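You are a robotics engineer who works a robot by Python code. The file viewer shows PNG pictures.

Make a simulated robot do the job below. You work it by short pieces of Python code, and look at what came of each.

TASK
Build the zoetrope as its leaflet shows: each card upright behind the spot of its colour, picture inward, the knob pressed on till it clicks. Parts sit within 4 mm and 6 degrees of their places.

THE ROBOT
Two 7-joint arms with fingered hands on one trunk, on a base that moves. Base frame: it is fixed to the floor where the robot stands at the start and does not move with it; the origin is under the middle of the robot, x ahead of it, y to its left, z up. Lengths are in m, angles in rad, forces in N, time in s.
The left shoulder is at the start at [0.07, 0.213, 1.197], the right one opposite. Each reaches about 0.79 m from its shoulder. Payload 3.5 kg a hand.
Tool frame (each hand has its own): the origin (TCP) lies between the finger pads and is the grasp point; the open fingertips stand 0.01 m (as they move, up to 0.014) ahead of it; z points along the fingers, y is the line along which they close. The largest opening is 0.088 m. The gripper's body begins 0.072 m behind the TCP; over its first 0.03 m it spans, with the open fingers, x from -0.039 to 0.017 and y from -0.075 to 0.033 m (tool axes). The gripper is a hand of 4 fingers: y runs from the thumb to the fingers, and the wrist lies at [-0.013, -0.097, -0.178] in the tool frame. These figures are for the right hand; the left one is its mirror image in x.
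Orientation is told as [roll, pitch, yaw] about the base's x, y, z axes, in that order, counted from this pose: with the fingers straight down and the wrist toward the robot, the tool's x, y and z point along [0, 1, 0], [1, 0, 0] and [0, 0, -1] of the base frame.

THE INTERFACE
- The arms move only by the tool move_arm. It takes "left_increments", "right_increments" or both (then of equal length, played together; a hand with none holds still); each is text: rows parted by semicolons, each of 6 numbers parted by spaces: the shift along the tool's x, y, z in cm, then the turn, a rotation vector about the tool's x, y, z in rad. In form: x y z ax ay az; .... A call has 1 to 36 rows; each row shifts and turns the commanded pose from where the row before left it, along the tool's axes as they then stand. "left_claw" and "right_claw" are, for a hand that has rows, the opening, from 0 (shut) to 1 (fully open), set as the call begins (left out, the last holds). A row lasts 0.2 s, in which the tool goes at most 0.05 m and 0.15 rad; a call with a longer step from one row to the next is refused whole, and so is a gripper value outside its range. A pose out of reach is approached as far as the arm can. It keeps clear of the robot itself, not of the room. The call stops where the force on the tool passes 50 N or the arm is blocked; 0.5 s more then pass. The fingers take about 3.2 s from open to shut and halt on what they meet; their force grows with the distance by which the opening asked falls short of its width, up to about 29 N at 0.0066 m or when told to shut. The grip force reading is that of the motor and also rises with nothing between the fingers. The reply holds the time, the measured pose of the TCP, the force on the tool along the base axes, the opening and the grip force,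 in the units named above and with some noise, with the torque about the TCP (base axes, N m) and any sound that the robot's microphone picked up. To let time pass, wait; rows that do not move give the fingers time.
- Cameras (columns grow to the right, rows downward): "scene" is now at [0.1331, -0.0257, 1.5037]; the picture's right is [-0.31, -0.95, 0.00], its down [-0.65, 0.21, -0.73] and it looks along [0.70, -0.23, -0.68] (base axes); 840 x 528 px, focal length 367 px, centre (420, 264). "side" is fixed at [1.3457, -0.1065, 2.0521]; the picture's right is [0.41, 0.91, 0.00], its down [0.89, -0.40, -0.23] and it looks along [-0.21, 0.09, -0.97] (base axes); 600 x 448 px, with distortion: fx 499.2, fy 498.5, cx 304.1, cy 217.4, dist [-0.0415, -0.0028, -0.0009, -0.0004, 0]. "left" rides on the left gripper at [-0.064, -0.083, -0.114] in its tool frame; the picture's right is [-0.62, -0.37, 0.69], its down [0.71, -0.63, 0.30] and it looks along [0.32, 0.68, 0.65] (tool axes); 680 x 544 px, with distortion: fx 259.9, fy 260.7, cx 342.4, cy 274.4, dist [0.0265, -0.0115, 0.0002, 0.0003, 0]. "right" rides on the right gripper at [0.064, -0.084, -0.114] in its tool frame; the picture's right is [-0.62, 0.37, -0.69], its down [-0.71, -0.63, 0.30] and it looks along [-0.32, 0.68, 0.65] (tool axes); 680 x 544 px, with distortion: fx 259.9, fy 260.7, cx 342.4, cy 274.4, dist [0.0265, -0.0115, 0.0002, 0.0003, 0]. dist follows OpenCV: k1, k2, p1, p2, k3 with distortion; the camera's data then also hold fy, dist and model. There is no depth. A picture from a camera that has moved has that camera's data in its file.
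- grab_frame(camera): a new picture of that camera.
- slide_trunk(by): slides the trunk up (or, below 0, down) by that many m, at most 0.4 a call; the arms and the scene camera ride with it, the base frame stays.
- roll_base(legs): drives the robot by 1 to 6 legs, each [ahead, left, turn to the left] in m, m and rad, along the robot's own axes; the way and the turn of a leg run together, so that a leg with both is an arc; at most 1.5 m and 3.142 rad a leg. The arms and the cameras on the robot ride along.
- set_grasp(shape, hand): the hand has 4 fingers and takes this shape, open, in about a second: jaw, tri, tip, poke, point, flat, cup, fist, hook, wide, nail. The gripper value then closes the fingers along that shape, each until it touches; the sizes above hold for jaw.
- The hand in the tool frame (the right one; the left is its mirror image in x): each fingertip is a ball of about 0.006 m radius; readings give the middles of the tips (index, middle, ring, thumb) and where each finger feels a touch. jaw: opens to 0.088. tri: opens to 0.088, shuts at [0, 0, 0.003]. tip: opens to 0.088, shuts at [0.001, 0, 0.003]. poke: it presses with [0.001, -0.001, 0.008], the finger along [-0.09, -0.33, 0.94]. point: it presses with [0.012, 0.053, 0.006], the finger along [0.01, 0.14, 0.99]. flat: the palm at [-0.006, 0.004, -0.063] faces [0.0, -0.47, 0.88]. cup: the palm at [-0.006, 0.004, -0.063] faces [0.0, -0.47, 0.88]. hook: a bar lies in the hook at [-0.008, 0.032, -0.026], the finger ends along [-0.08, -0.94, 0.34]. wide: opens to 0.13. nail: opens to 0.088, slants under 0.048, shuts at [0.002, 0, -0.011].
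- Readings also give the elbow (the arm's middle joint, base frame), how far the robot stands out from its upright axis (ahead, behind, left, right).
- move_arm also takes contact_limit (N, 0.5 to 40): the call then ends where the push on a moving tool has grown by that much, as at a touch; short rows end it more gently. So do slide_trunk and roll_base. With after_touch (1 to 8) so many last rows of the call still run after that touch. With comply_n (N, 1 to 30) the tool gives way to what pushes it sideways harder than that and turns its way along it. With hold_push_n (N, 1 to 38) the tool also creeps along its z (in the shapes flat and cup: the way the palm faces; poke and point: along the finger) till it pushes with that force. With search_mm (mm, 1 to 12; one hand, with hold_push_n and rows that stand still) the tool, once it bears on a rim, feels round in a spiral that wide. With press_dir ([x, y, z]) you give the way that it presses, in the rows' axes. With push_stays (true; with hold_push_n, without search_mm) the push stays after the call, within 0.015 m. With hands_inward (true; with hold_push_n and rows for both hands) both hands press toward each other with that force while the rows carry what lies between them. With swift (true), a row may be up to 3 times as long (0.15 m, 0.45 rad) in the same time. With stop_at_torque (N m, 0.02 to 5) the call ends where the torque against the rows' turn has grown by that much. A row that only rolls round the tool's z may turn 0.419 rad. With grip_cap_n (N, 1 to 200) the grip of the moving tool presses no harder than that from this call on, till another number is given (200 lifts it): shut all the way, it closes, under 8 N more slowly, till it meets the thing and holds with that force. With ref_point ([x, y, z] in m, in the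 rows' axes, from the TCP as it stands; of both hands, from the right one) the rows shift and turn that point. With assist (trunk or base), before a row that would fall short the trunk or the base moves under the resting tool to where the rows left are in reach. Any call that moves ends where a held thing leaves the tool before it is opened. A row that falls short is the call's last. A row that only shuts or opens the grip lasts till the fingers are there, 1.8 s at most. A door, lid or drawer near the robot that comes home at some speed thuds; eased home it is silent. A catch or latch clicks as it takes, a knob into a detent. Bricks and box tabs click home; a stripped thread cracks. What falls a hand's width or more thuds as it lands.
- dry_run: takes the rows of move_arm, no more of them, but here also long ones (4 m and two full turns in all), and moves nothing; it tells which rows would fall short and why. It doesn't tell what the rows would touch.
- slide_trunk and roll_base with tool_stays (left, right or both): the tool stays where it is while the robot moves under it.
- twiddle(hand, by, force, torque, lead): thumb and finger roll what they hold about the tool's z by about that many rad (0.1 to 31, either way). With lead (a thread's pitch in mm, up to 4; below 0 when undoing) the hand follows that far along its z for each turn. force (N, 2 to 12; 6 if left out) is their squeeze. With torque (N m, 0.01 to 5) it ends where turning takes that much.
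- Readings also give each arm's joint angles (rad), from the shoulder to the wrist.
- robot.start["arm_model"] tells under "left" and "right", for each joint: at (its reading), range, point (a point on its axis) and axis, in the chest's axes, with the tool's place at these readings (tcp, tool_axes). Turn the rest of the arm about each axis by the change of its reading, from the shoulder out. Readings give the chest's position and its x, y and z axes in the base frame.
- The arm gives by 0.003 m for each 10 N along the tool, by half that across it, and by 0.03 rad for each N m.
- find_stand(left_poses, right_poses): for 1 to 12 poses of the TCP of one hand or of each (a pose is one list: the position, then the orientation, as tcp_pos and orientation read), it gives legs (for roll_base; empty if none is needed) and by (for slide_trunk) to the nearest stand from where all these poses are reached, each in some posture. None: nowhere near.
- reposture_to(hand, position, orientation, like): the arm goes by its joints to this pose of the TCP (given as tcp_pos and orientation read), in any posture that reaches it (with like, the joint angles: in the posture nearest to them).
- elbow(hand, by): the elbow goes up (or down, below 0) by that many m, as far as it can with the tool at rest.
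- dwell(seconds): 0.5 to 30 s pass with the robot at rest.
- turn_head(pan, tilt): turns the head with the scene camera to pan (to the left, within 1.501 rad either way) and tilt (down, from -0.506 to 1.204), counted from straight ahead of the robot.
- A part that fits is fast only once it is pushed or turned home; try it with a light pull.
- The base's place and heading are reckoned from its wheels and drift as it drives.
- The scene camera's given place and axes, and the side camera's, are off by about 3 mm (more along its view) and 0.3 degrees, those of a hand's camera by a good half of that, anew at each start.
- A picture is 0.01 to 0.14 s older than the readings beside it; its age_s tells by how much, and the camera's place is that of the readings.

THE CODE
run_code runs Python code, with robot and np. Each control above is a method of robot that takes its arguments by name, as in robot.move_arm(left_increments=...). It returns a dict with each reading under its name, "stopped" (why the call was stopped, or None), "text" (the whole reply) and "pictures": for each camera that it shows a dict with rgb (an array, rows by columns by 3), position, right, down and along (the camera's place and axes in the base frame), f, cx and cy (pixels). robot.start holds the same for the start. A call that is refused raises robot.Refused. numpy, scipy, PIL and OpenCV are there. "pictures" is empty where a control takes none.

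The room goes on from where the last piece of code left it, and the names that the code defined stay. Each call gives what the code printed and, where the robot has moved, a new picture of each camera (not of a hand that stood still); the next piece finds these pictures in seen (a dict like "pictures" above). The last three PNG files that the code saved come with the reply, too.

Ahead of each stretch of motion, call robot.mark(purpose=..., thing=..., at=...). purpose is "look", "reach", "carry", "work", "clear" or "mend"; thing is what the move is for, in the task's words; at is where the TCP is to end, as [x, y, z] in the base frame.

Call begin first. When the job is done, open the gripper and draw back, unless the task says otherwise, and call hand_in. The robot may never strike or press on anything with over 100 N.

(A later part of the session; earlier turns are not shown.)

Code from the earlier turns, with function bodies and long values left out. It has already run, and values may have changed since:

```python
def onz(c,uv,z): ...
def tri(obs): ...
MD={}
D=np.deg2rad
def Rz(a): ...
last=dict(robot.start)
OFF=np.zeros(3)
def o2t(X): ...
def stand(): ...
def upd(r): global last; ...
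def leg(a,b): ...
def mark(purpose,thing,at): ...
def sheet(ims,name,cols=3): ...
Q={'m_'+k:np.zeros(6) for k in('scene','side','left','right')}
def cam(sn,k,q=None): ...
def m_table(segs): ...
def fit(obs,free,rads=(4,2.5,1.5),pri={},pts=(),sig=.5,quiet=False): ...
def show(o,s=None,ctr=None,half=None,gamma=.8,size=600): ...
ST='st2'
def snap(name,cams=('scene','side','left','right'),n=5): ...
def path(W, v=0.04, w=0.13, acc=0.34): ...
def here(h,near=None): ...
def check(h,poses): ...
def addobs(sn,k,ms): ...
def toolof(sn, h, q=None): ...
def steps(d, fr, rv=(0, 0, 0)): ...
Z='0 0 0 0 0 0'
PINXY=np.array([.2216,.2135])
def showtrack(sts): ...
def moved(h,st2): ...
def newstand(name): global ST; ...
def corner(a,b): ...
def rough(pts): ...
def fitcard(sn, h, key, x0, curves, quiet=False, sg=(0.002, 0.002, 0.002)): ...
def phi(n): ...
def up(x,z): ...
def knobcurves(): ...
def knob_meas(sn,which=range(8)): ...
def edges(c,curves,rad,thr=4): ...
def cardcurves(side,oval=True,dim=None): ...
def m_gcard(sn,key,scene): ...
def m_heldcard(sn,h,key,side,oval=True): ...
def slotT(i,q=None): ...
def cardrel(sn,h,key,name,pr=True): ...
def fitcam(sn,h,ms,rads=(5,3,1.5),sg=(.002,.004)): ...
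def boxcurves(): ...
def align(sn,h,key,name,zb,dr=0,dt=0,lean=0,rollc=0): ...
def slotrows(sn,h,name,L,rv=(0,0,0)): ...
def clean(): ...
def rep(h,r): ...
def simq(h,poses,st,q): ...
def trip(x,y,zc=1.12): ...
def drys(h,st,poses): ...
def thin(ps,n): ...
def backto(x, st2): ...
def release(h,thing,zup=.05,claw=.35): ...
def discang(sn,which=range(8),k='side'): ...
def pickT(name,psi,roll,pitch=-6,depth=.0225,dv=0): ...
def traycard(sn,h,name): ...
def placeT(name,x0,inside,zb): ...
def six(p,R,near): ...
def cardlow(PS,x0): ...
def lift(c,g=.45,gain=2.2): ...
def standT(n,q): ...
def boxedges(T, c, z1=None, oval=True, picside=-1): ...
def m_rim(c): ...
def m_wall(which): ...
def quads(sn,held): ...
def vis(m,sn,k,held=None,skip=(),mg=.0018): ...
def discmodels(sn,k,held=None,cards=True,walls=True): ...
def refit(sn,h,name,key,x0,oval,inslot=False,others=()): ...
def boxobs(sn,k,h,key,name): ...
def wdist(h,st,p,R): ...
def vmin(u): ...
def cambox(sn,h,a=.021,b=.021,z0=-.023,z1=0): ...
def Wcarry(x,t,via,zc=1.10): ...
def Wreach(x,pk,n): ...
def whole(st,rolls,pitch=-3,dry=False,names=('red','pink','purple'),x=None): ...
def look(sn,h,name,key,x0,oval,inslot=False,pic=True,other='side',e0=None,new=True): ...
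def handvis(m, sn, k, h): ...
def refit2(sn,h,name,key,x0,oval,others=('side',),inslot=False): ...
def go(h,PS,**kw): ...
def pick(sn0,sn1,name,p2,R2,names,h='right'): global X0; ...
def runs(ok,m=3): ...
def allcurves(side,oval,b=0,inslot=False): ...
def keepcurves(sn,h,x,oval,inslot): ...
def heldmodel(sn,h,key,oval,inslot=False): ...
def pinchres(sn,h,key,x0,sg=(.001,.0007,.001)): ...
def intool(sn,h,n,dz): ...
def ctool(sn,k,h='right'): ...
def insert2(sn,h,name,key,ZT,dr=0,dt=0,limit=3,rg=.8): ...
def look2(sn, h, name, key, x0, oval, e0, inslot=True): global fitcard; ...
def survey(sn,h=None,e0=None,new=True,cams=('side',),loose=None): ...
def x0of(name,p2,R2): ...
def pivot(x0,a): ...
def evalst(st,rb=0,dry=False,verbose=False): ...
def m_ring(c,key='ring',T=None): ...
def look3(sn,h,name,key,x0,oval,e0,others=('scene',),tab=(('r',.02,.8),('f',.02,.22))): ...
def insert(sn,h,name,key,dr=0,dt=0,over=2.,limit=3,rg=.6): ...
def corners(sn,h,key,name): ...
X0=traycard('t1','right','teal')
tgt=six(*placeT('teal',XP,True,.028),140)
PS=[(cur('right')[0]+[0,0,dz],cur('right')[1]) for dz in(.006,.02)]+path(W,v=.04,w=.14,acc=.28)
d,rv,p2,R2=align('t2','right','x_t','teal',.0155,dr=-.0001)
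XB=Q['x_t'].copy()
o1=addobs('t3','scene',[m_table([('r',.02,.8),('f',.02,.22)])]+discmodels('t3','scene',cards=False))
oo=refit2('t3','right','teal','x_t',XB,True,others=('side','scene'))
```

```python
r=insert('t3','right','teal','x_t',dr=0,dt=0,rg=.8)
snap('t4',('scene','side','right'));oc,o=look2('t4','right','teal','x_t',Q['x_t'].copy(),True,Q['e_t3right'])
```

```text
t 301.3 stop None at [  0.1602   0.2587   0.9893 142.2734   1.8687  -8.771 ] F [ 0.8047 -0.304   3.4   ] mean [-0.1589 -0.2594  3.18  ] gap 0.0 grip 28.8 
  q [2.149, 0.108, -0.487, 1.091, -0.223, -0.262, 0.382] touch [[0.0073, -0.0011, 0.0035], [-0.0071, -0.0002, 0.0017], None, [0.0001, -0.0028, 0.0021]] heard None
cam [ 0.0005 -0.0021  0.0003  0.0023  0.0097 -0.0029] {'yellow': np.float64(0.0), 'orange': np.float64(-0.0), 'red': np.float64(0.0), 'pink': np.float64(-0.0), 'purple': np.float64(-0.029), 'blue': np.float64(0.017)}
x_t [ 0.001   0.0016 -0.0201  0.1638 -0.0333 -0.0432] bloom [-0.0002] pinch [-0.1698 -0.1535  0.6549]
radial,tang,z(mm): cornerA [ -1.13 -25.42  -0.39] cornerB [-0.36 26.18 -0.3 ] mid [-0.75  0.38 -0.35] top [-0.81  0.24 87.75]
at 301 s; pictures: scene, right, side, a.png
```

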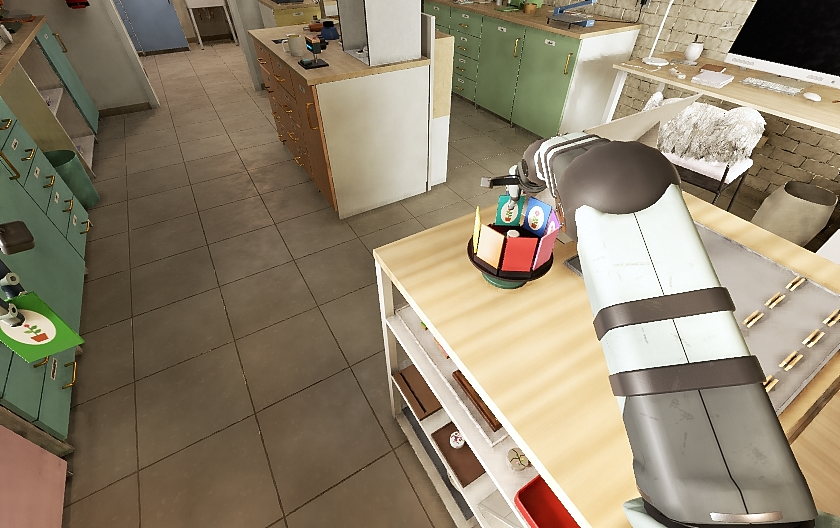

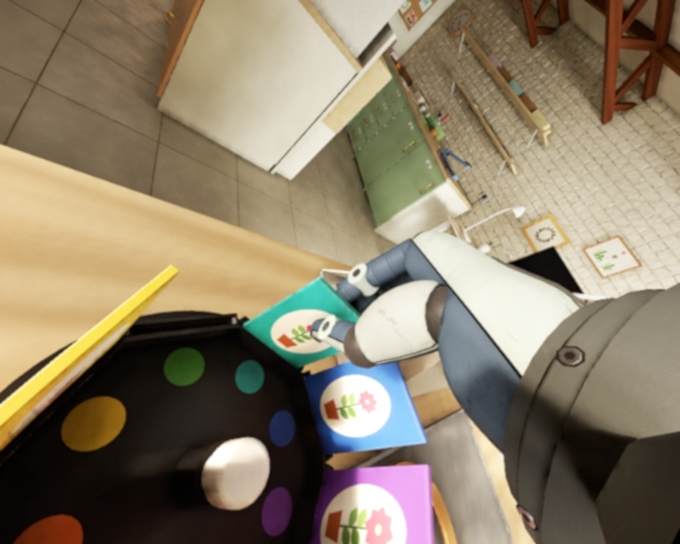

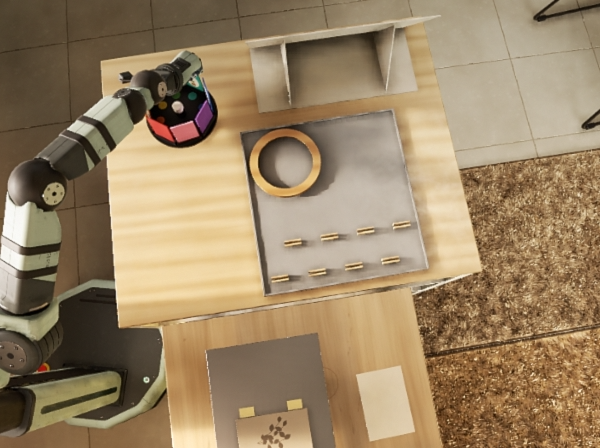

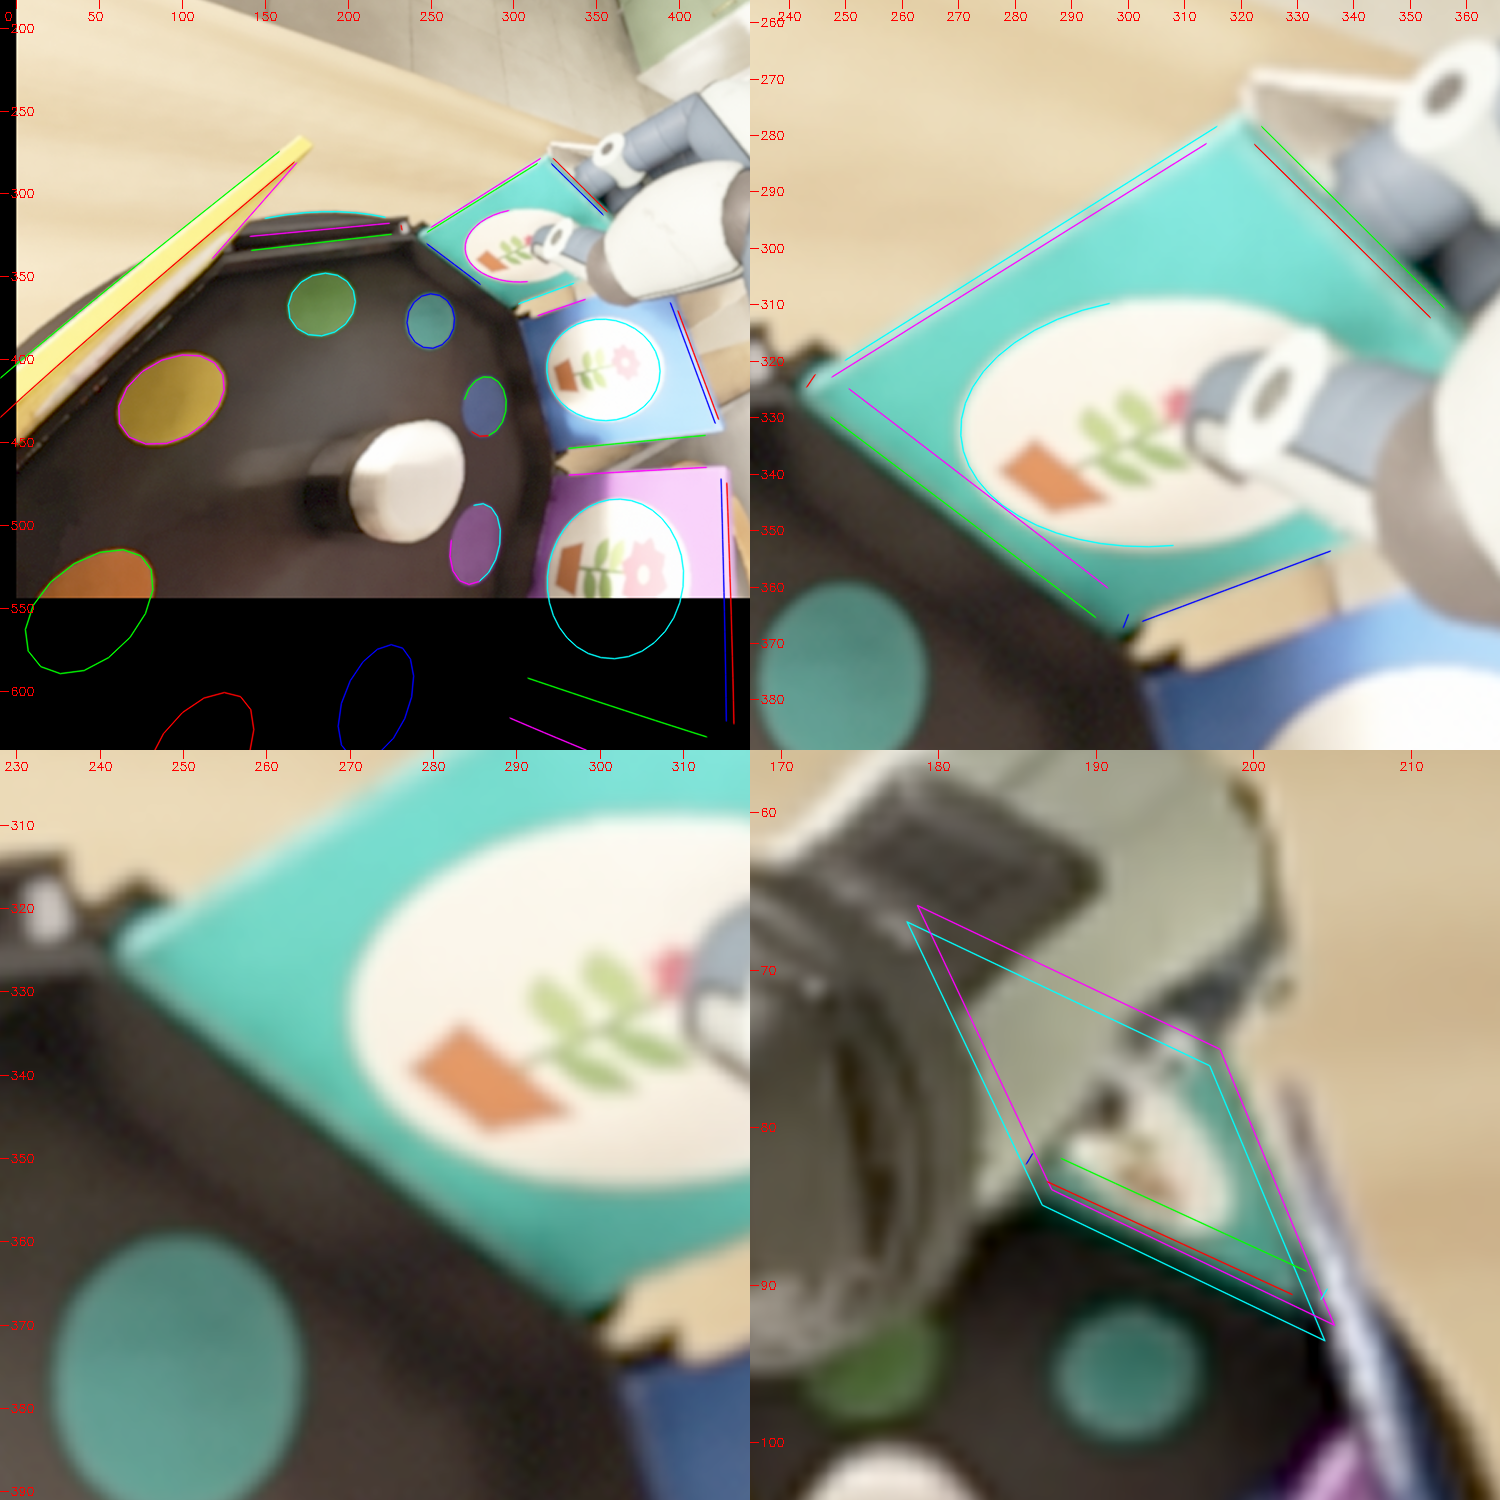

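```python
snap('g5',('left',));og=fitcard('g5','left','x_g',np.array([-.003,-.003,-.018,0,0,.16]),cardcurves(-1));print(last['left_fingertips'],here('left'),last['left_joint angles'])
sheet([show(og)],'a.png')
XG=np.array([-.003,-.001,-.018,.08,0,.1]);tG=six(*placeT('green',XG,True,0),190);print(tG)
def ringpose(c,az,z,roll=0,pitch=0): return np.array([c[0]+.0787*np.cos(D(az)),c[1]+.0787*np.sin(D(az)),z,az-180,roll,pitch])
def marg(h,q):
    mg=np.minimum(q-MD[h]['rng'][:,0],MD[h]['rng'][:,1]-q);return f'J{mg.argmin()+1} {mg.min():.2f}'
for u in(.45,.55,.65,.745):
  for hd in(80,95,110,125):
    st=(u,-.301,hd,1.12);x=moved('left',st);q=np.array(last['left_joint angles']);s=''
    for n,y in(('green',tG),('ring',ringpose(Q['ring'],275,.878)),('put',ringpose(PINXY,295,1.013))):
        q,e,_=simq('left',trip(x,y,1.11),st,q.copy());x=y;s+=f' | {n} {e:.3f} {marg("left",q)}'
    print(st,s)
```

```text
g5/left:106,0.12
x_g [-0.0013 -0.0034 -0.0175 -0.0094 -0.0031  0.0904] +- [0.0003 0.0005 0.0007 0.003  0.0034 0.0041]
[[-0.0094, -0.0014, 0.0018], [0.0109, 0.0009, 0.0012], [0.0207, -0.0044, -0.0551], [0.0008, -0.0098, 0.0022]] [   0.1899   -0.4809    1.1255 -172.578     1.3178   -0.0573] [2.969, 0.442, 0.33, 1.873, 0.841, -0.363, -0.182]
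[  0.1465   0.1968   0.9929 195.889   -0.2289  -4.576 ]
(0.45, -0.301, 80, 1.12)  | green 0.000 J5 0.09 | ring 0.000 J2 0.49 | put 0.000 J4 0.10
(0.45, -0.301, 95, 1.12)  | green 0.000 J5 0.06 | ring 0.000 J2 0.14 | put 0.000 J1 0.18
(0.45, -0.301, 110, 1.12)  | green 0.045 J2 0.16 | ring 0.051 J2 0.16 | put 0.037 J5 0.09
(0.45, -0.301, 125, 1.12)  | green 0.085 J2 0.10 | ring 0.097 J2 0.10 | put 0.096 J5 0.13
(0.55, -0.301, 80, 1.12)  | green 0.000 J5 0.09 | ring 0.000 J2 0.75 | put 0.048 J1 0.08
(0.55, -0.301, 95, 1.12)  | green 0.000 J5 0.09 | ring 0.000 J2 0.39 | put 0.000 J1 0.13
(0.55, -0.301, 110, 1.12)  | green 0.008 J2 0.05 | ring 0.014 J2 0.05 | put 0.008 J1 0.44
(0.55, -0.301, 125, 1.12)  | green 0.055 J5 0.04 | ring 0.069 J2 0.04 | put 0.067 J2 0.48
(0.65, -0.301, 80, 1.12)  | green 0.000 J5 0.12 | ring 0.000 J1 0.80 | put 0.073 J1 0.06
(0.65, -0.301, 95, 1.12)  | green 0.000 J5 0.17 | ring 0.000 J2 0.59 | put 0.000 J1 0.10
(0.65, -0.301, 110, 1.12)  | green 0.000 J2 0.18 | ring 0.000 J2 0.15 | put 0.000 J1 0.48
(0.65, -0.301, 125, 1.12)  | green 0.055 J2 0.09 | ring 0.059 J2 0.09 | put 0.057 J2 0.54
(0.745, -0.301, 80, 1.12)  | green 0.000 J5 0.17 | ring 0.000 J1 0.80 | put 0.082 J1 0.10
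(0.745, -0.301, 95, 1.12)  | green 0.000 J5 0.29 | ring 0.000 J2 0.75 | put 0.000 J1 0.06
(0.745, -0.301, 110, 1.12)  | green 0.000 J4 0.17 | ring 0.011 J4 0.19 | put 0.009 J1 0.37
(0.745, -0.301, 125, 1.12)  | green 0.043 J2 0.10 | ring 0.060 J2 0.07 | put 0.058 J2 0.41
at 301 s; pictures: a.png
```

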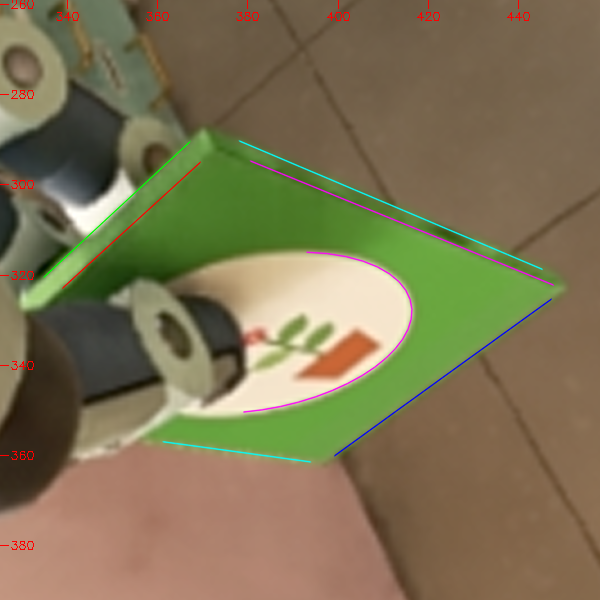

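```python
XG=Q['x_g'].copy();tG=six(*placeT('green',XG,True,0),190);print(tG)
for u,hd in((.66,100),(.70,95),(.70,100),(.72,97)):
  for a1,a2 in((300,320),(315,335)):
    st=(u,-.301,hd,1.12);x=moved('left',st);q=np.array(last['left_joint angles']);s='';al=[]
    for n,y in(('green',tG),('green8',tG+[0,0,0,4,0,-9]),('ring',ringpose(Q['ring'],a1,.878,0,-5)),('put',ringpose(PINXY,a2,1.013,0,-5))):
        ps=trip(x,y,1.10) if n!='green8' else path([x,y]);q,e,_=simq('left',ps,st,q.copy());x=y;s+=f' | {n} {e:.3f} {marg("left",q)}';al+=thin(ps,10)
    print(st,a1,a2,s,drys('left',st,al))
print(robot.start['right_tcp_pos'],robot.start['right_orientation'],robot.start['right_joint angles'],robot.start['stands out'])
c1,c2=cam('t0','right'),cam('b0','right');print('press foot',onz(c1,(341,205),.86),onz(c2,(343,245),.86),onz(c1,(358,163),.86),tri([(c1,(470,232)),(c2,(490,250))]),tri([(c1,(533,203)),(c2,(549,231))]))
```

```text
[  0.1453   0.1982   0.9933 195.3452   0.2031   0.53  ]
(0.66, -0.301, 100, 1.12) 300 320  | green 0.000 J5 0.21 | green8 0.000 J5 0.16 | ring 0.000 J2 0.24 | put 0.000 J1 0.33 every row is in reach
(0.66, -0.301, 100, 1.12) 315 335  | green 0.000 J5 0.21 | green8 0.000 J5 0.16 | ring 0.000 J2 0.04 | put 0.095 J4 0.04 every row is in reach
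(0.7, -0.301, 95, 1.12) 300 320  | green 0.000 J5 0.25 | green8 0.000 J5 0.18 | ring 0.000 J2 0.45 | put 0.000 J1 0.23 every row is in reach
(0.7, -0.301, 95, 1.12) 315 335  | green 0.000 J5 0.25 | green8 0.000 J5 0.18 | ring 0.000 J2 0.26 | put 0.000 J5 0.39 every row is in reach
(0.7, -0.301, 100, 1.12) 300 320  | green 0.000 J5 0.28 | green8 0.000 J5 0.28 | ring 0.000 J2 0.33 | put 0.000 J1 0.33 every row is in reach
(0.7, -0.301, 100, 1.12) 315 335  | green 0.000 J5 0.28 | green8 0.000 J5 0.28 | ring 0.000 J2 0.11 | put 0.000 J5 0.10 every row is in reach
(0.72, -0.301, 97, 1.12) 300 320  | green 0.000 J5 0.30 | green8 0.000 J5 0.27 | ring 0.000 J2 0.45 | put 0.000 J1 0.27 every row is in reach
(0.72, -0.301, 97, 1.12) 315 335  | green 0.000 J5 0.30 | green8 0.000 J5 0.27 | ring 0.000 J2 0.24 | put 0.000 J5 0.36 every row is in reach
[0.4354, -0.3549, 1.1727] [0.001, 0.002, -0.001] [2.744, -0.244, -1.072, 2.051, -1.025, -0.295, -0.188] [0.604, 0.265, 0.371, 0.41]
press foot [0.902  0.4468 0.86  ] [0.9036 0.4471 0.86  ] [1.0913 0.4782 0.86  ] (array([1.2014, 0.1467, 0.9859]), [array([ 4.8, -4. ]), array([-5.3,  4.1])]) (array([1.1925, 0.1469, 1.1216]), [array([ 0.1, -0. ]), array([-0.1,  0. ])])
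at 301 s; pictures: scene, side
```

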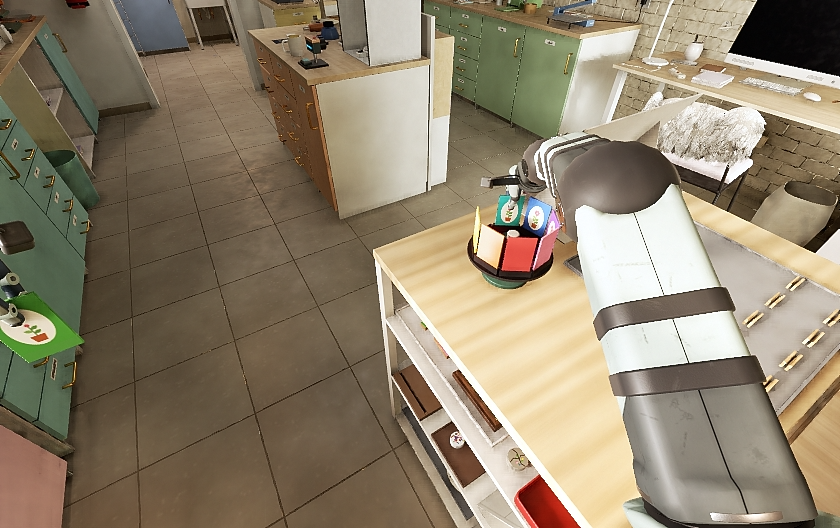

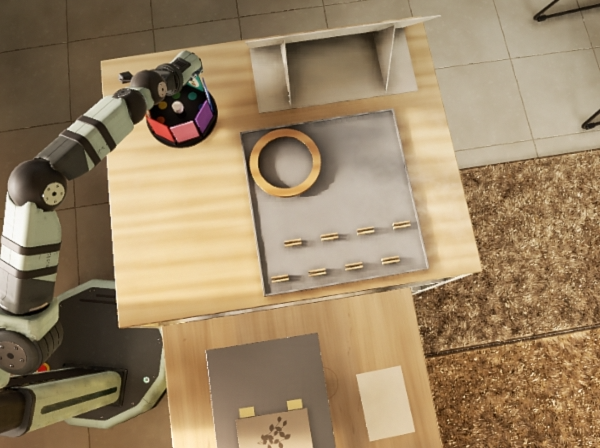

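```python
S11=(.72,-.304,97,stand()[3])
release('right','teal card',zup=.05)
PLACED=['yellow','orange','red','pink','purple','blue','teal'];Q['s_teal']=np.array([-.0003,0,-.0013,0,0,0])
snap('t5',('scene','side','right'))
st=stand();rest=np.r_[Rz(D(st[2]))@[.42,-.19,0]+[st[0],st[1],1.13],st[2],0,0];x=here('right',140);print(rest)
P1=path([x,up(x,1.12),rest],v=.045,w=.14);check('right',P1)
mark('clear','teal card',rest[:3]);r=go('right',P1)
SIDEOK=True;ob=survey('t6',cams=('side',))
showtrack([stand(),S11]);print(o2t(last['right_elbow']),last['stands out'])
```

```text
t 304.5 stop None at [  0.1606   0.26     1.0382 142.2734   1.8687  -8.771 ] F [ 0.3866  0.1025 -0.5   ] mean None gap 0.031 grip 0.0 
  q [2.222, 0.115, -0.496, 1.045, -0.241, -0.374, 0.372] touch None heard None
[  0.3778  -0.0223   1.13   166.9661   0.       0.    ]
rows 11 err 0.0712 margin 0.07 wd 0.380 leaflet [0.516 0.301 0.238 0.142 0.142] q [ 2.89 -0.25 -0.61  1.89 -0.95 -0.56  0.21] elbow [ 0.621 -0.11   1.395]
every row is in reach
t 308.9 stop None at [  0.3794  -0.0234   1.1307 166.7941   0.1146   0.0573] F [ 0.7221  0.3983 -0.2   ] mean None gap 0.031 grip 0.1 
  q [2.866, 0.714, 1.0, 2.171, 1.204, -0.328, -0.188] touch None heard None
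disc [ 0.2219  0.2136  0.9227 -2.9599] -2.964170806391576
s_yellow [-0.     -0.0002 -0.0013 -0.0325  0.0001 -0.0058]
s_orange [ 0.0001  0.     -0.0013 -0.0218 -0.     -0.0024]
s_red [ 0.0001 -0.0003 -0.0013 -0.0066  0.0005  0.0092]
s_pink [-0.0001 -0.0002 -0.0013 -0.0277  0.0004 -0.0014]
s_purple [-0.0001 -0.0002 -0.0013 -0.024   0.0002 -0.004 ]
s_blue [ 0.0002  0.     -0.0013  0.0271 -0.     -0.0067]
s_teal [-0.0003  0.0007 -0.0013  0.0344  0.0005 -0.0059]
0.74 -0.30 153 gap 0.036 [ 0.16 -0.34  1.13] [0.45 0.05 1.13]
0.73 -0.31 139 gap 0.038 [ 0.16 -0.2   1.13] [0.54 0.11 1.13]
0.73 -0.31 125 gap 0.038 [ 0.2  -0.07  1.13] [0.65 0.14 1.13]
0.72 -0.31 111 gap 0.036 [0.27 0.05 1.13] [0.75 0.15 1.13]
0.72 -0.30 97 gap 0.034 [0.36 0.16 1.13] [0.86 0.13 1.13]
[0.6875 0.1108 1.3474] [0.537, 0.265, 0.401, 0.461]
at 309 s; pictures: scene, right, side, a.png
```

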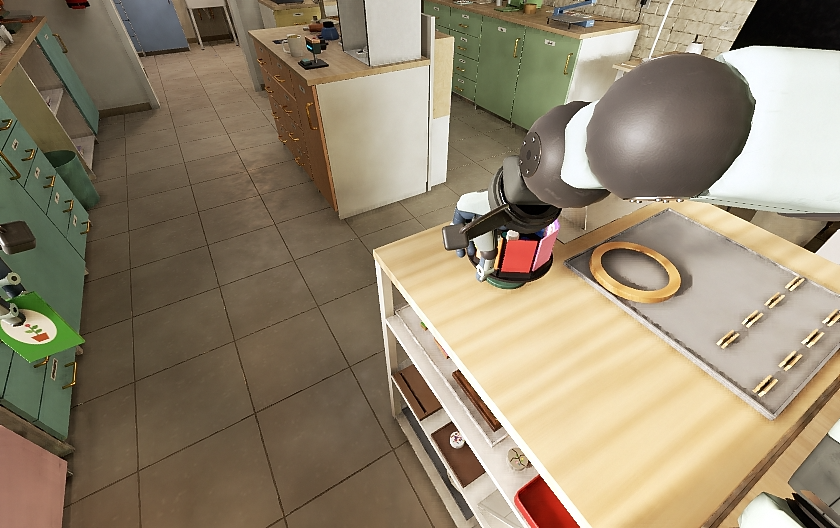

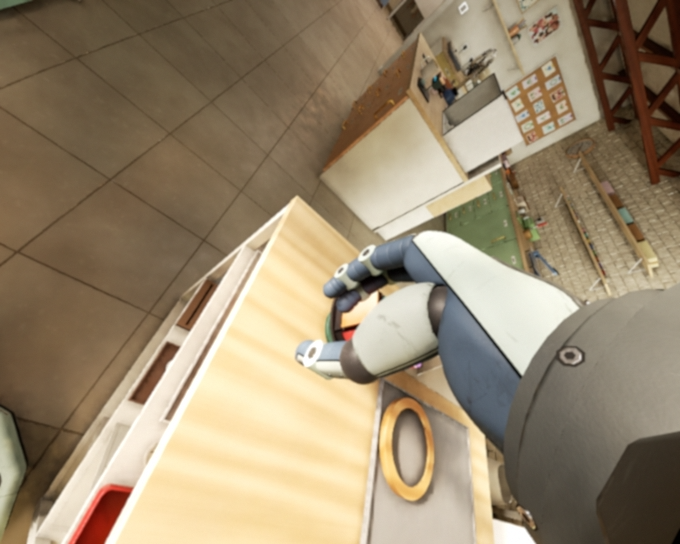

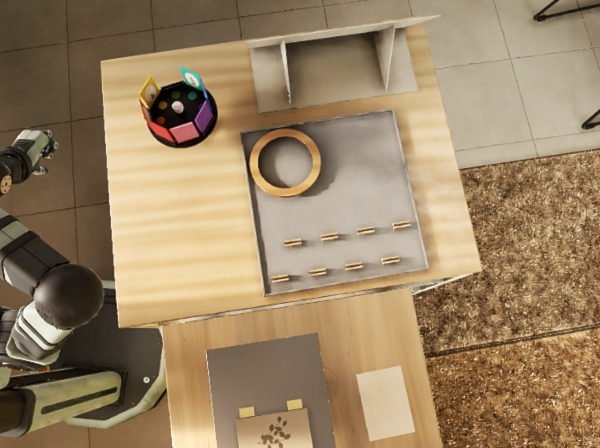

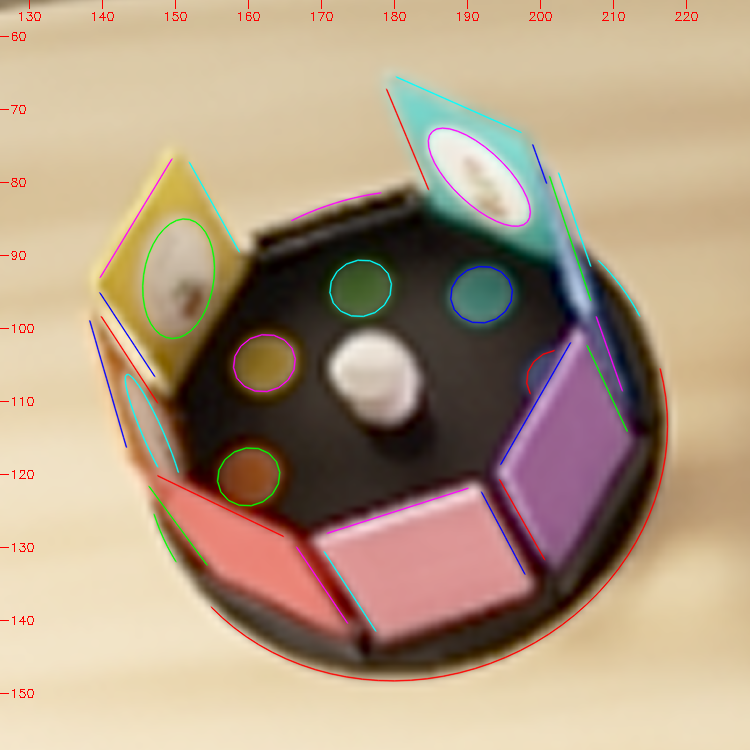

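```python
mark('carry','green card',tG[:3])
r=upd(robot.roll_base(legs=[leg(stand(),S11)]));rep('left',r);print(stand())
newstand('st11');snap('g6')
og=fitcard('g6','left','x_g',XG,cardcurves(-1));print(last['left_fingertips'])
```

```text
t 312.3 stop None at [  0.3637   0.1585   1.125  117.4039   1.3751   0.0573] F [ 0.1735 -0.2644 -0.1   ] mean None gap 0.0 grip 11.5 
  q [2.965, 0.442, 0.33, 1.871, 0.841, -0.363, -0.182] touch [[-0.009, -0.0041, 0.0016], [0.0109, -0.0022, 0.0016], None, [0.0001, -0.0063, 0.0016]] heard None
(np.float64(0.7212261674351133), np.float64(-0.3045803855550423), np.float64(96.60691361156188), 1.1211)
g6/left:105,0.13
x_g [-0.0015 -0.004  -0.018  -0.0143 -0.0039  0.0786] +- [0.0003 0.0005 0.0007 0.0031 0.003  0.0044]
[[-0.0094, -0.0014, 0.0018], [0.0109, 0.0009, 0.0012], [0.0207, -0.0044, -0.0551], [0.0008, -0.0098, 0.0022]]
at 312 s; pictures: scene, right, left, side
```

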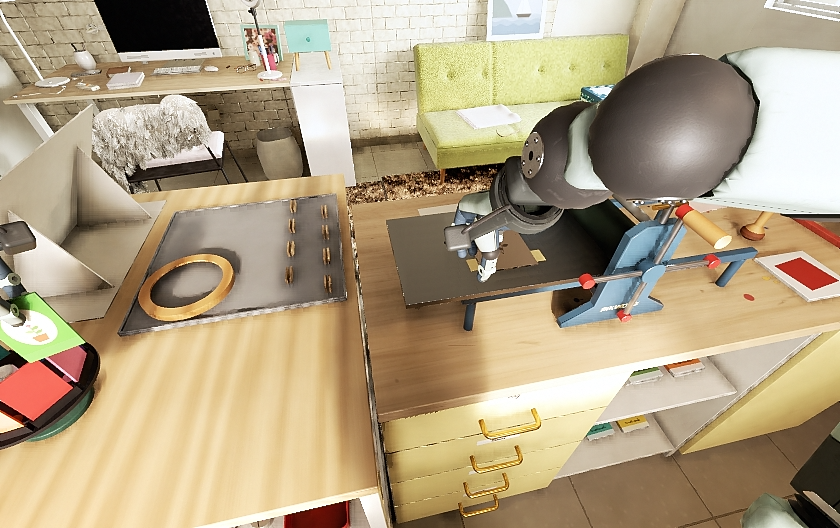

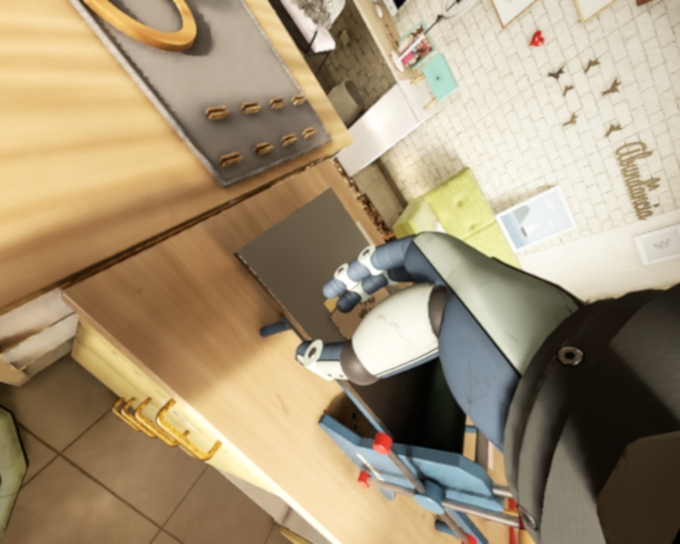

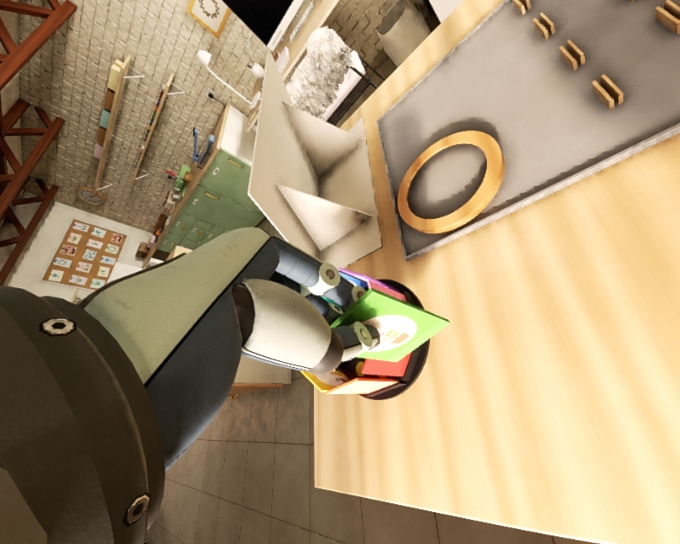

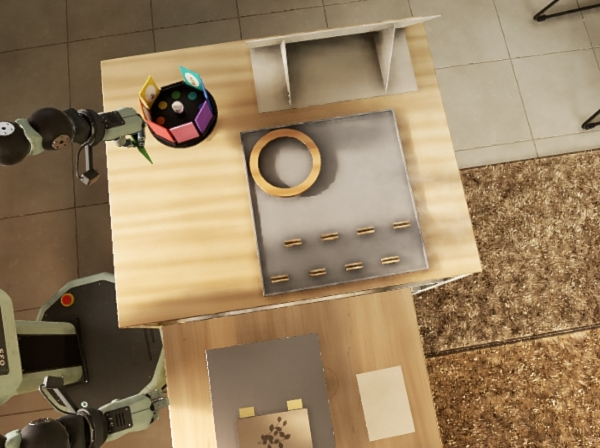

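```python
rough([('g6','left',corner(0,0),(315,488)),('g6','scene',corner(1,1),(343,176)),('g6','scene',corner(1,0),(378,487)),('g6','scene',lambda q:q['ring'],(186,284))])
for rads in((6,4,3),(2,1.5)):
    o1=addobs('g6','scene',[m_table([('r',.6,.98),('l',.55,.98)]),m_ring(cam('g6','scene'))])
    o2=addobs('g6','left',[m_table([('r',.02,.4),('f',.02,.15)]),m_ring(cam('g6','left'))])
    fit([o1,o2],[ST,'e_g6scene','e_g6left'],rads=rads)
OFF[:]=Q[ST];print(stand(),here('left'),toolof('g6','left')[0])
sheet([show(o1,size=750),show(o2,size=750)],'a.png')
XG=Q['x_g'].copy();tG=six(*placeT('green',XG,True,.102),190);x=here('left',120)
PS=path([x,up(tG,1.135),tG],v=.04,w=.13,acc=.3);check('left',PS);cardlow(PS,XG)
```

```text
rough [-0.0033 -0.0013 -0.0281] [ 0.058   0.3908 -0.4246 -3.0684 -0.324   0.6082  0.5543 -0.5302]
g6/scene:203,0.11 g6/left:206,0.13
st11 [-0.0028 -0.0056 -0.0259] +- [0.0009 0.0009 0.0012]
e_g6scene [ 0.0004 -0.0002 -0.0007  0.0005 -0.0018  0.001 ] +- [0.0008 0.0007 0.0007 0.0007 0.0009 0.001 ]
e_g6left [-0.0004  0.0002 -0.0011  0.0023 -0.0012 -0.0011] +- [0.0008 0.0007 0.0003 0.0007 0.0009 0.001 ]
g6/scene:203,0.11 g6/left:206,0.13
st11 [-0.0028 -0.0053 -0.0261] +- [0.0009 0.001  0.0013]
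e_g6scene [ 0.0003 -0.0002 -0.0007  0.0001 -0.0013  0.0007] +- [0.0008 0.0007 0.0007 0.0008 0.0009 0.001 ]
e_g6left [-0.0003  0.0002 -0.0011  0.002  -0.0011 -0.0008] +- [0.0008 0.0007 0.0003 0.0008 0.001  0.0011]
(np.float64(0.7200846280311526), np.float64(-0.3059719875690182), np.float64(96.02281821790946), 1.1211) [  0.3673   0.1607   1.125  116.8198   1.3751   0.0573] [0.3664 0.1599 1.1241]
rows 13 err 0.0002 margin 0.03 wd 0.559 leaflet [0.464 0.266 0.248 0.199 0.147] q [ 2.    0.19 -0.55  0.45  0.97 -1.34  0.37] elbow [0.404 0.003 1.218]
every row is in reach
[0.361 0.162 1.125] [119.   1.   0.] [0.386 0.17  1.055] [0.339 0.149 1.056]
[0.348 0.164 1.126] [124.   1.   0.] [0.373 0.174 1.055] [0.328 0.149 1.056]
[0.329 0.167 1.126] [130.   1.   0.] [0.352 0.18  1.056] [0.311 0.15  1.057]
[0.308 0.171 1.127] [138.   1.   0.] [0.33  0.187 1.056] [0.292 0.151 1.057]
[0.287 0.174 1.127] [145.   1.   0.] [0.306 0.193 1.057] [0.273 0.153 1.057]
[0.266 0.177 1.127] [153.   1.   0.] [0.283 0.199 1.056] [0.255 0.155 1.057]
[0.245 0.181 1.126] [160.   1.   0.] [0.259 0.204 1.056] [0.237 0.157 1.056]
[0.223 0.184 1.125] [167.   1.   1.] [0.235 0.209 1.055] [0.219 0.16  1.055]
[0.202 0.188 1.123] [175.   1.   1.] [0.21  0.214 1.052] [0.201 0.163 1.053]
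[0.181 0.191 1.119] [-178.    0.    1.] [0.186 0.219 1.049] [0.184 0.167 1.049]
[0.162 0.195 1.113] [-171.    0.    1.] [0.163 0.222 1.043] [0.167 0.171 1.043]
[0.149 0.197 1.105] [-167.    0.    1.] [0.149 0.225 1.035] [0.156 0.174 1.035]
[0.145 0.197 1.095] [-165.    0.    1.] [0.143 0.225 1.025] [0.153 0.175 1.025]
at 312 s; pictures: scene, side, a.png
```

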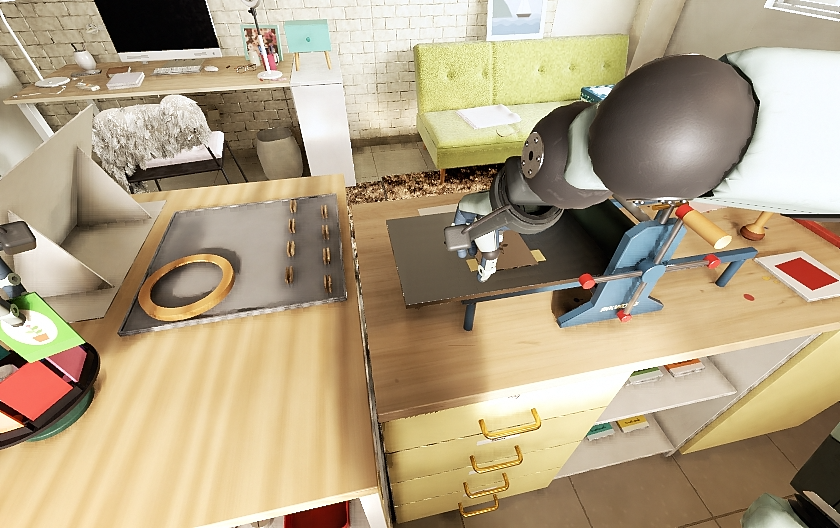

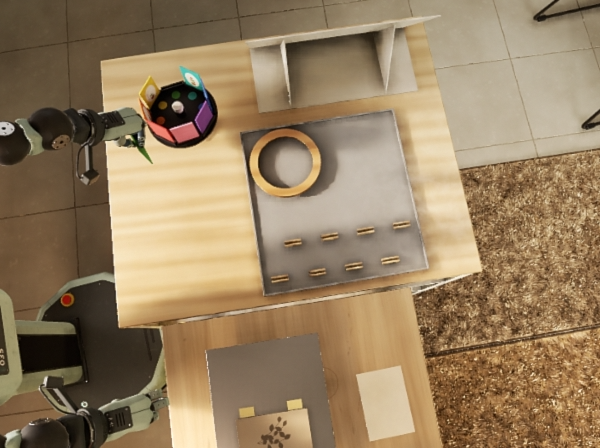

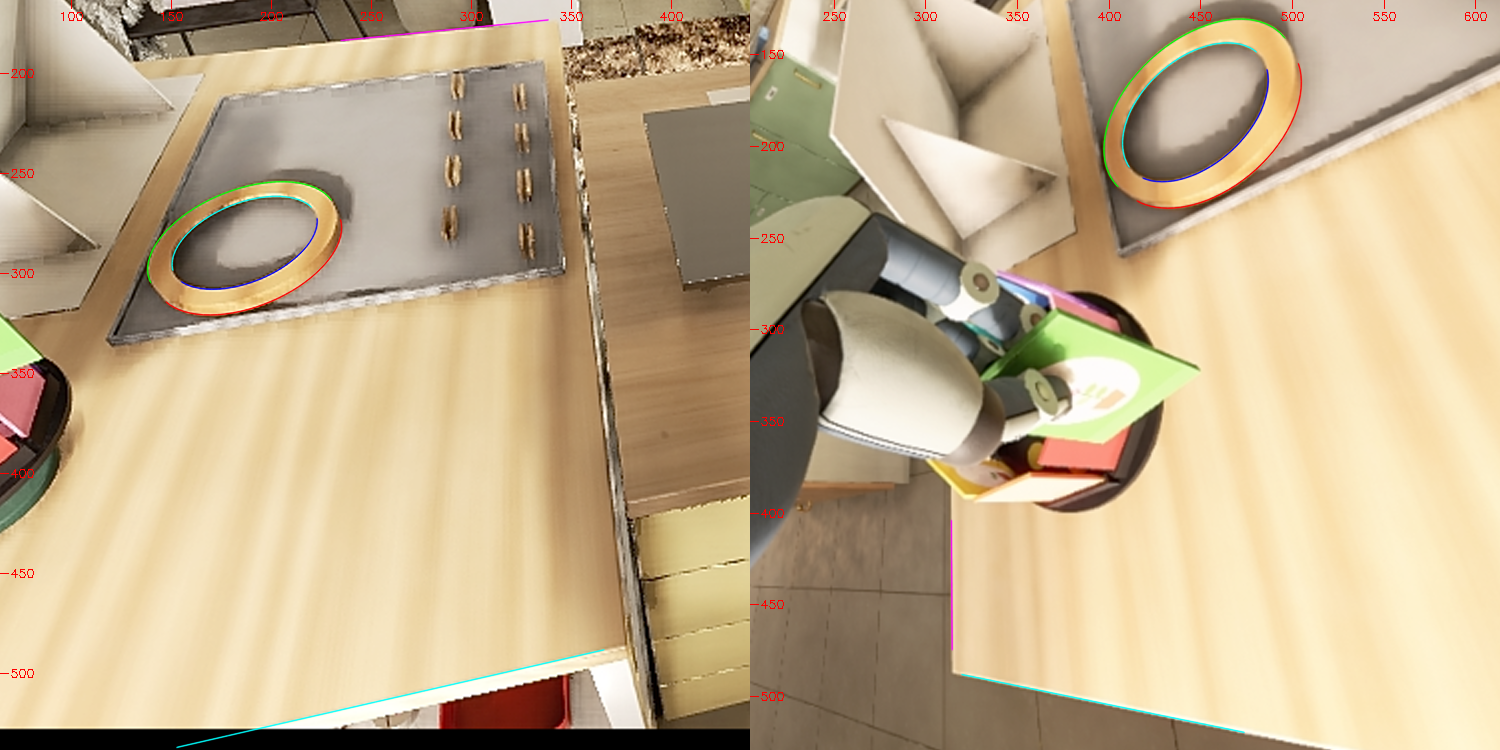

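```python
import inspect
print(stand(), here('left'))
print(len(PS), PS[0], PS[-1])
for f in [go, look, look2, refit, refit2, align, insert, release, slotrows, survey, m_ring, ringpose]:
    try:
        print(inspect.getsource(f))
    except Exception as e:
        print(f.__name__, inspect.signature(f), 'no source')
```

```text
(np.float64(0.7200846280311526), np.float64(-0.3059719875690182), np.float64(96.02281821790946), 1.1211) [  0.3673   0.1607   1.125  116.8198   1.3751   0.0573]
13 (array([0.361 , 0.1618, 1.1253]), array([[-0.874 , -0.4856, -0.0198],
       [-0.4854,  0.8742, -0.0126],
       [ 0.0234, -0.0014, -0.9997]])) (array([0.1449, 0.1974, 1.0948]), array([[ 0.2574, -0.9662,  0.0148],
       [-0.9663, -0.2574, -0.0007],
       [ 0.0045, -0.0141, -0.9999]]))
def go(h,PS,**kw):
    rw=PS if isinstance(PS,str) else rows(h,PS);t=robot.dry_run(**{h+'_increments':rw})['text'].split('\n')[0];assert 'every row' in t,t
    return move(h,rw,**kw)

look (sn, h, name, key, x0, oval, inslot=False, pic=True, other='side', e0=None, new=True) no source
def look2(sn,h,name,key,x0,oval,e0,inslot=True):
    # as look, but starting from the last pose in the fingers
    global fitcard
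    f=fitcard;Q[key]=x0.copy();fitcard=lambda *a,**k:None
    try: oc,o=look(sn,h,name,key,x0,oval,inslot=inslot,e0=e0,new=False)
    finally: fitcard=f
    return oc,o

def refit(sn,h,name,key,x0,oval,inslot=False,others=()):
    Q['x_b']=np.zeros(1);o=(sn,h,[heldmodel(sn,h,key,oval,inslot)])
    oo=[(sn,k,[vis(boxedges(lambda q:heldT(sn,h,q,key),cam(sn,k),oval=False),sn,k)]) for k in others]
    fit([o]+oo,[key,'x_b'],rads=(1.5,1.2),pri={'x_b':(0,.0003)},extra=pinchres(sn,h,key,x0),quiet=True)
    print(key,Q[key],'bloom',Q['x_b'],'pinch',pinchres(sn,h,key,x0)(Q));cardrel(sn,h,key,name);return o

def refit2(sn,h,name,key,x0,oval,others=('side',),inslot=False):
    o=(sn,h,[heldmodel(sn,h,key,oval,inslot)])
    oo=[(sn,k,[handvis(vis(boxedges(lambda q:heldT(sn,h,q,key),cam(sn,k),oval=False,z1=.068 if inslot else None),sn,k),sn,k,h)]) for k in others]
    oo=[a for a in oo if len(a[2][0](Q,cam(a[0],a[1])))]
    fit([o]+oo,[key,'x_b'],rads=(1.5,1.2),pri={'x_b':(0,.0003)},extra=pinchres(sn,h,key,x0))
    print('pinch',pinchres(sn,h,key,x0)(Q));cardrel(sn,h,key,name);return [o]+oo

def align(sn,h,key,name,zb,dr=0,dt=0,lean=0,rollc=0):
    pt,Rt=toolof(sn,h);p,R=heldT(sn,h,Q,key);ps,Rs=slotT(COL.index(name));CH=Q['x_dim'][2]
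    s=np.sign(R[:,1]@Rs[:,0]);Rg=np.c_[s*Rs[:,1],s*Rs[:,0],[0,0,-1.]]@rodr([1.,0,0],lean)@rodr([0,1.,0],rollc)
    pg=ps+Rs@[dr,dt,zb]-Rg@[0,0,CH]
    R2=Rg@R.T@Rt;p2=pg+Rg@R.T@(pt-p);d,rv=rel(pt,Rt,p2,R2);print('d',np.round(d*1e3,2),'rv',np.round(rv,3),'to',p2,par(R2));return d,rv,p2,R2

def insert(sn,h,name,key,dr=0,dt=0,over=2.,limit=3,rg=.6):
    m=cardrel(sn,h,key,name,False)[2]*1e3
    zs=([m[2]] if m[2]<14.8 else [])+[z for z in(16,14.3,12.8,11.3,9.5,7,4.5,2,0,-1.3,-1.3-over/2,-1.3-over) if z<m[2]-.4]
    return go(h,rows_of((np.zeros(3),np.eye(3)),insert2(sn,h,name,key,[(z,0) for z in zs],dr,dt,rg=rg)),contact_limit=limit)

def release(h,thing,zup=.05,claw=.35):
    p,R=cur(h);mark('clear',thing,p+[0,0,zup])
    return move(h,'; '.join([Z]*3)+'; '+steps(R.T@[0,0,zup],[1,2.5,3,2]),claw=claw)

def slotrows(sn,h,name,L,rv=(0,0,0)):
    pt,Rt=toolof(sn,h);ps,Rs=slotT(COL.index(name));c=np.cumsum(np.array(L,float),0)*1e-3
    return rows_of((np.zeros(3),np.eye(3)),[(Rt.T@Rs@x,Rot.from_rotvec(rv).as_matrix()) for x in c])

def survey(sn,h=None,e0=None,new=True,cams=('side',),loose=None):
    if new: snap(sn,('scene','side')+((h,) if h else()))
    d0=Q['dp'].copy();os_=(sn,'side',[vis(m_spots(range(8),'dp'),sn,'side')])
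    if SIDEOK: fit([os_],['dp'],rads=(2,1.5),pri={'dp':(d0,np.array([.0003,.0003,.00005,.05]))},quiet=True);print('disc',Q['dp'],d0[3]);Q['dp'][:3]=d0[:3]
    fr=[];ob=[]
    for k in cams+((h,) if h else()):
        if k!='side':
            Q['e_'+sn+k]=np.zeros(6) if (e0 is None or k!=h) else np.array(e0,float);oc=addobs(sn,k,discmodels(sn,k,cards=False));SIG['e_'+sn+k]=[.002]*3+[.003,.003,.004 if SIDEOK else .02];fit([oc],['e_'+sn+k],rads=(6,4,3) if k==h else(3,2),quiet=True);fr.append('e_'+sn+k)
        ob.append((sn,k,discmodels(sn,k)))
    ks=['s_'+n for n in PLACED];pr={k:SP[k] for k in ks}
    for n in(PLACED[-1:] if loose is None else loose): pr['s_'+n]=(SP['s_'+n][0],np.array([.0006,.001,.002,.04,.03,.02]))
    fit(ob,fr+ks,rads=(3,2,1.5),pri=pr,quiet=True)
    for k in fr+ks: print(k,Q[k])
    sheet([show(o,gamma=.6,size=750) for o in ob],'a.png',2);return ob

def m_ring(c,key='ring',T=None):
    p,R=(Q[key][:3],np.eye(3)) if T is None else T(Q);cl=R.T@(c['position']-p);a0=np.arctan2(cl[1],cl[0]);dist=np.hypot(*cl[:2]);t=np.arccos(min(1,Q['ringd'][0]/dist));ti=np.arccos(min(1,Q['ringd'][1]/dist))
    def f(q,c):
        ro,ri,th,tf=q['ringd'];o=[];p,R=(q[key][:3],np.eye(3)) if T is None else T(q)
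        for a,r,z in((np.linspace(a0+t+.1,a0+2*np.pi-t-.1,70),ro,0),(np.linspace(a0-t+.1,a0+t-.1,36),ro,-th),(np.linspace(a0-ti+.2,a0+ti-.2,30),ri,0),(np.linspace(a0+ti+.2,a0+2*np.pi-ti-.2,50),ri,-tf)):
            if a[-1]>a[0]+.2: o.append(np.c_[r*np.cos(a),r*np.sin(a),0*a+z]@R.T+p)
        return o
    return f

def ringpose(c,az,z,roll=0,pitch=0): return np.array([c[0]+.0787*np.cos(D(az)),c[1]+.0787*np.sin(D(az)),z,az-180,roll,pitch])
at 312 s; pictures: none, as the robot has not moved
```

```python
mark('carry','green card',PS[-1][0]);go('left',PS)
SIDEOK=False
oc,o=look('g7','left','green','x_g',XG,True)
```

```text
t 315.4 stop None at [   0.1437    0.1969    1.0947 -165.132     0.0573    0.6875] F [ 0.0016 -0.4123  0.2   ] mean None gap 0.0 grip 11.7 
  q [2.04, 0.182, -0.503, 0.504, 1.018, -1.276, 0.339] touch [[-0.0094, -0.0047, 0.0016], [0.0112, -0.0021, 0.002], None, [0.0007, -0.0061, 0.0024]] heard None
cam [ 0.0009  0.0012 -0.0026 -0.      0.0011 -0.0002] {'yellow': np.float64(-0.0), 'orange': np.float64(0.006), 'red': np.float64(-0.003), 'pink': np.float64(0.0), 'purple': np.float64(-0.0), 'blue': np.float64(0.02), 'teal': np.float64(0.044)}
x_g [-0.0016 -0.0046 -0.0188 -0.0249 -0.0015  0.0881] bloom [-0.] pinch [ 0.0556 -1.5109  0.77  ]
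radial,tang,z(mm): cornerA [  0.54 -25.93 102.38] cornerB [  1.09  25.66 102.39] mid [  0.82  -0.14 102.38] top [ -0.44  -0.15 190.47]
at 315 s; pictures: scene, left, side, a.png
```

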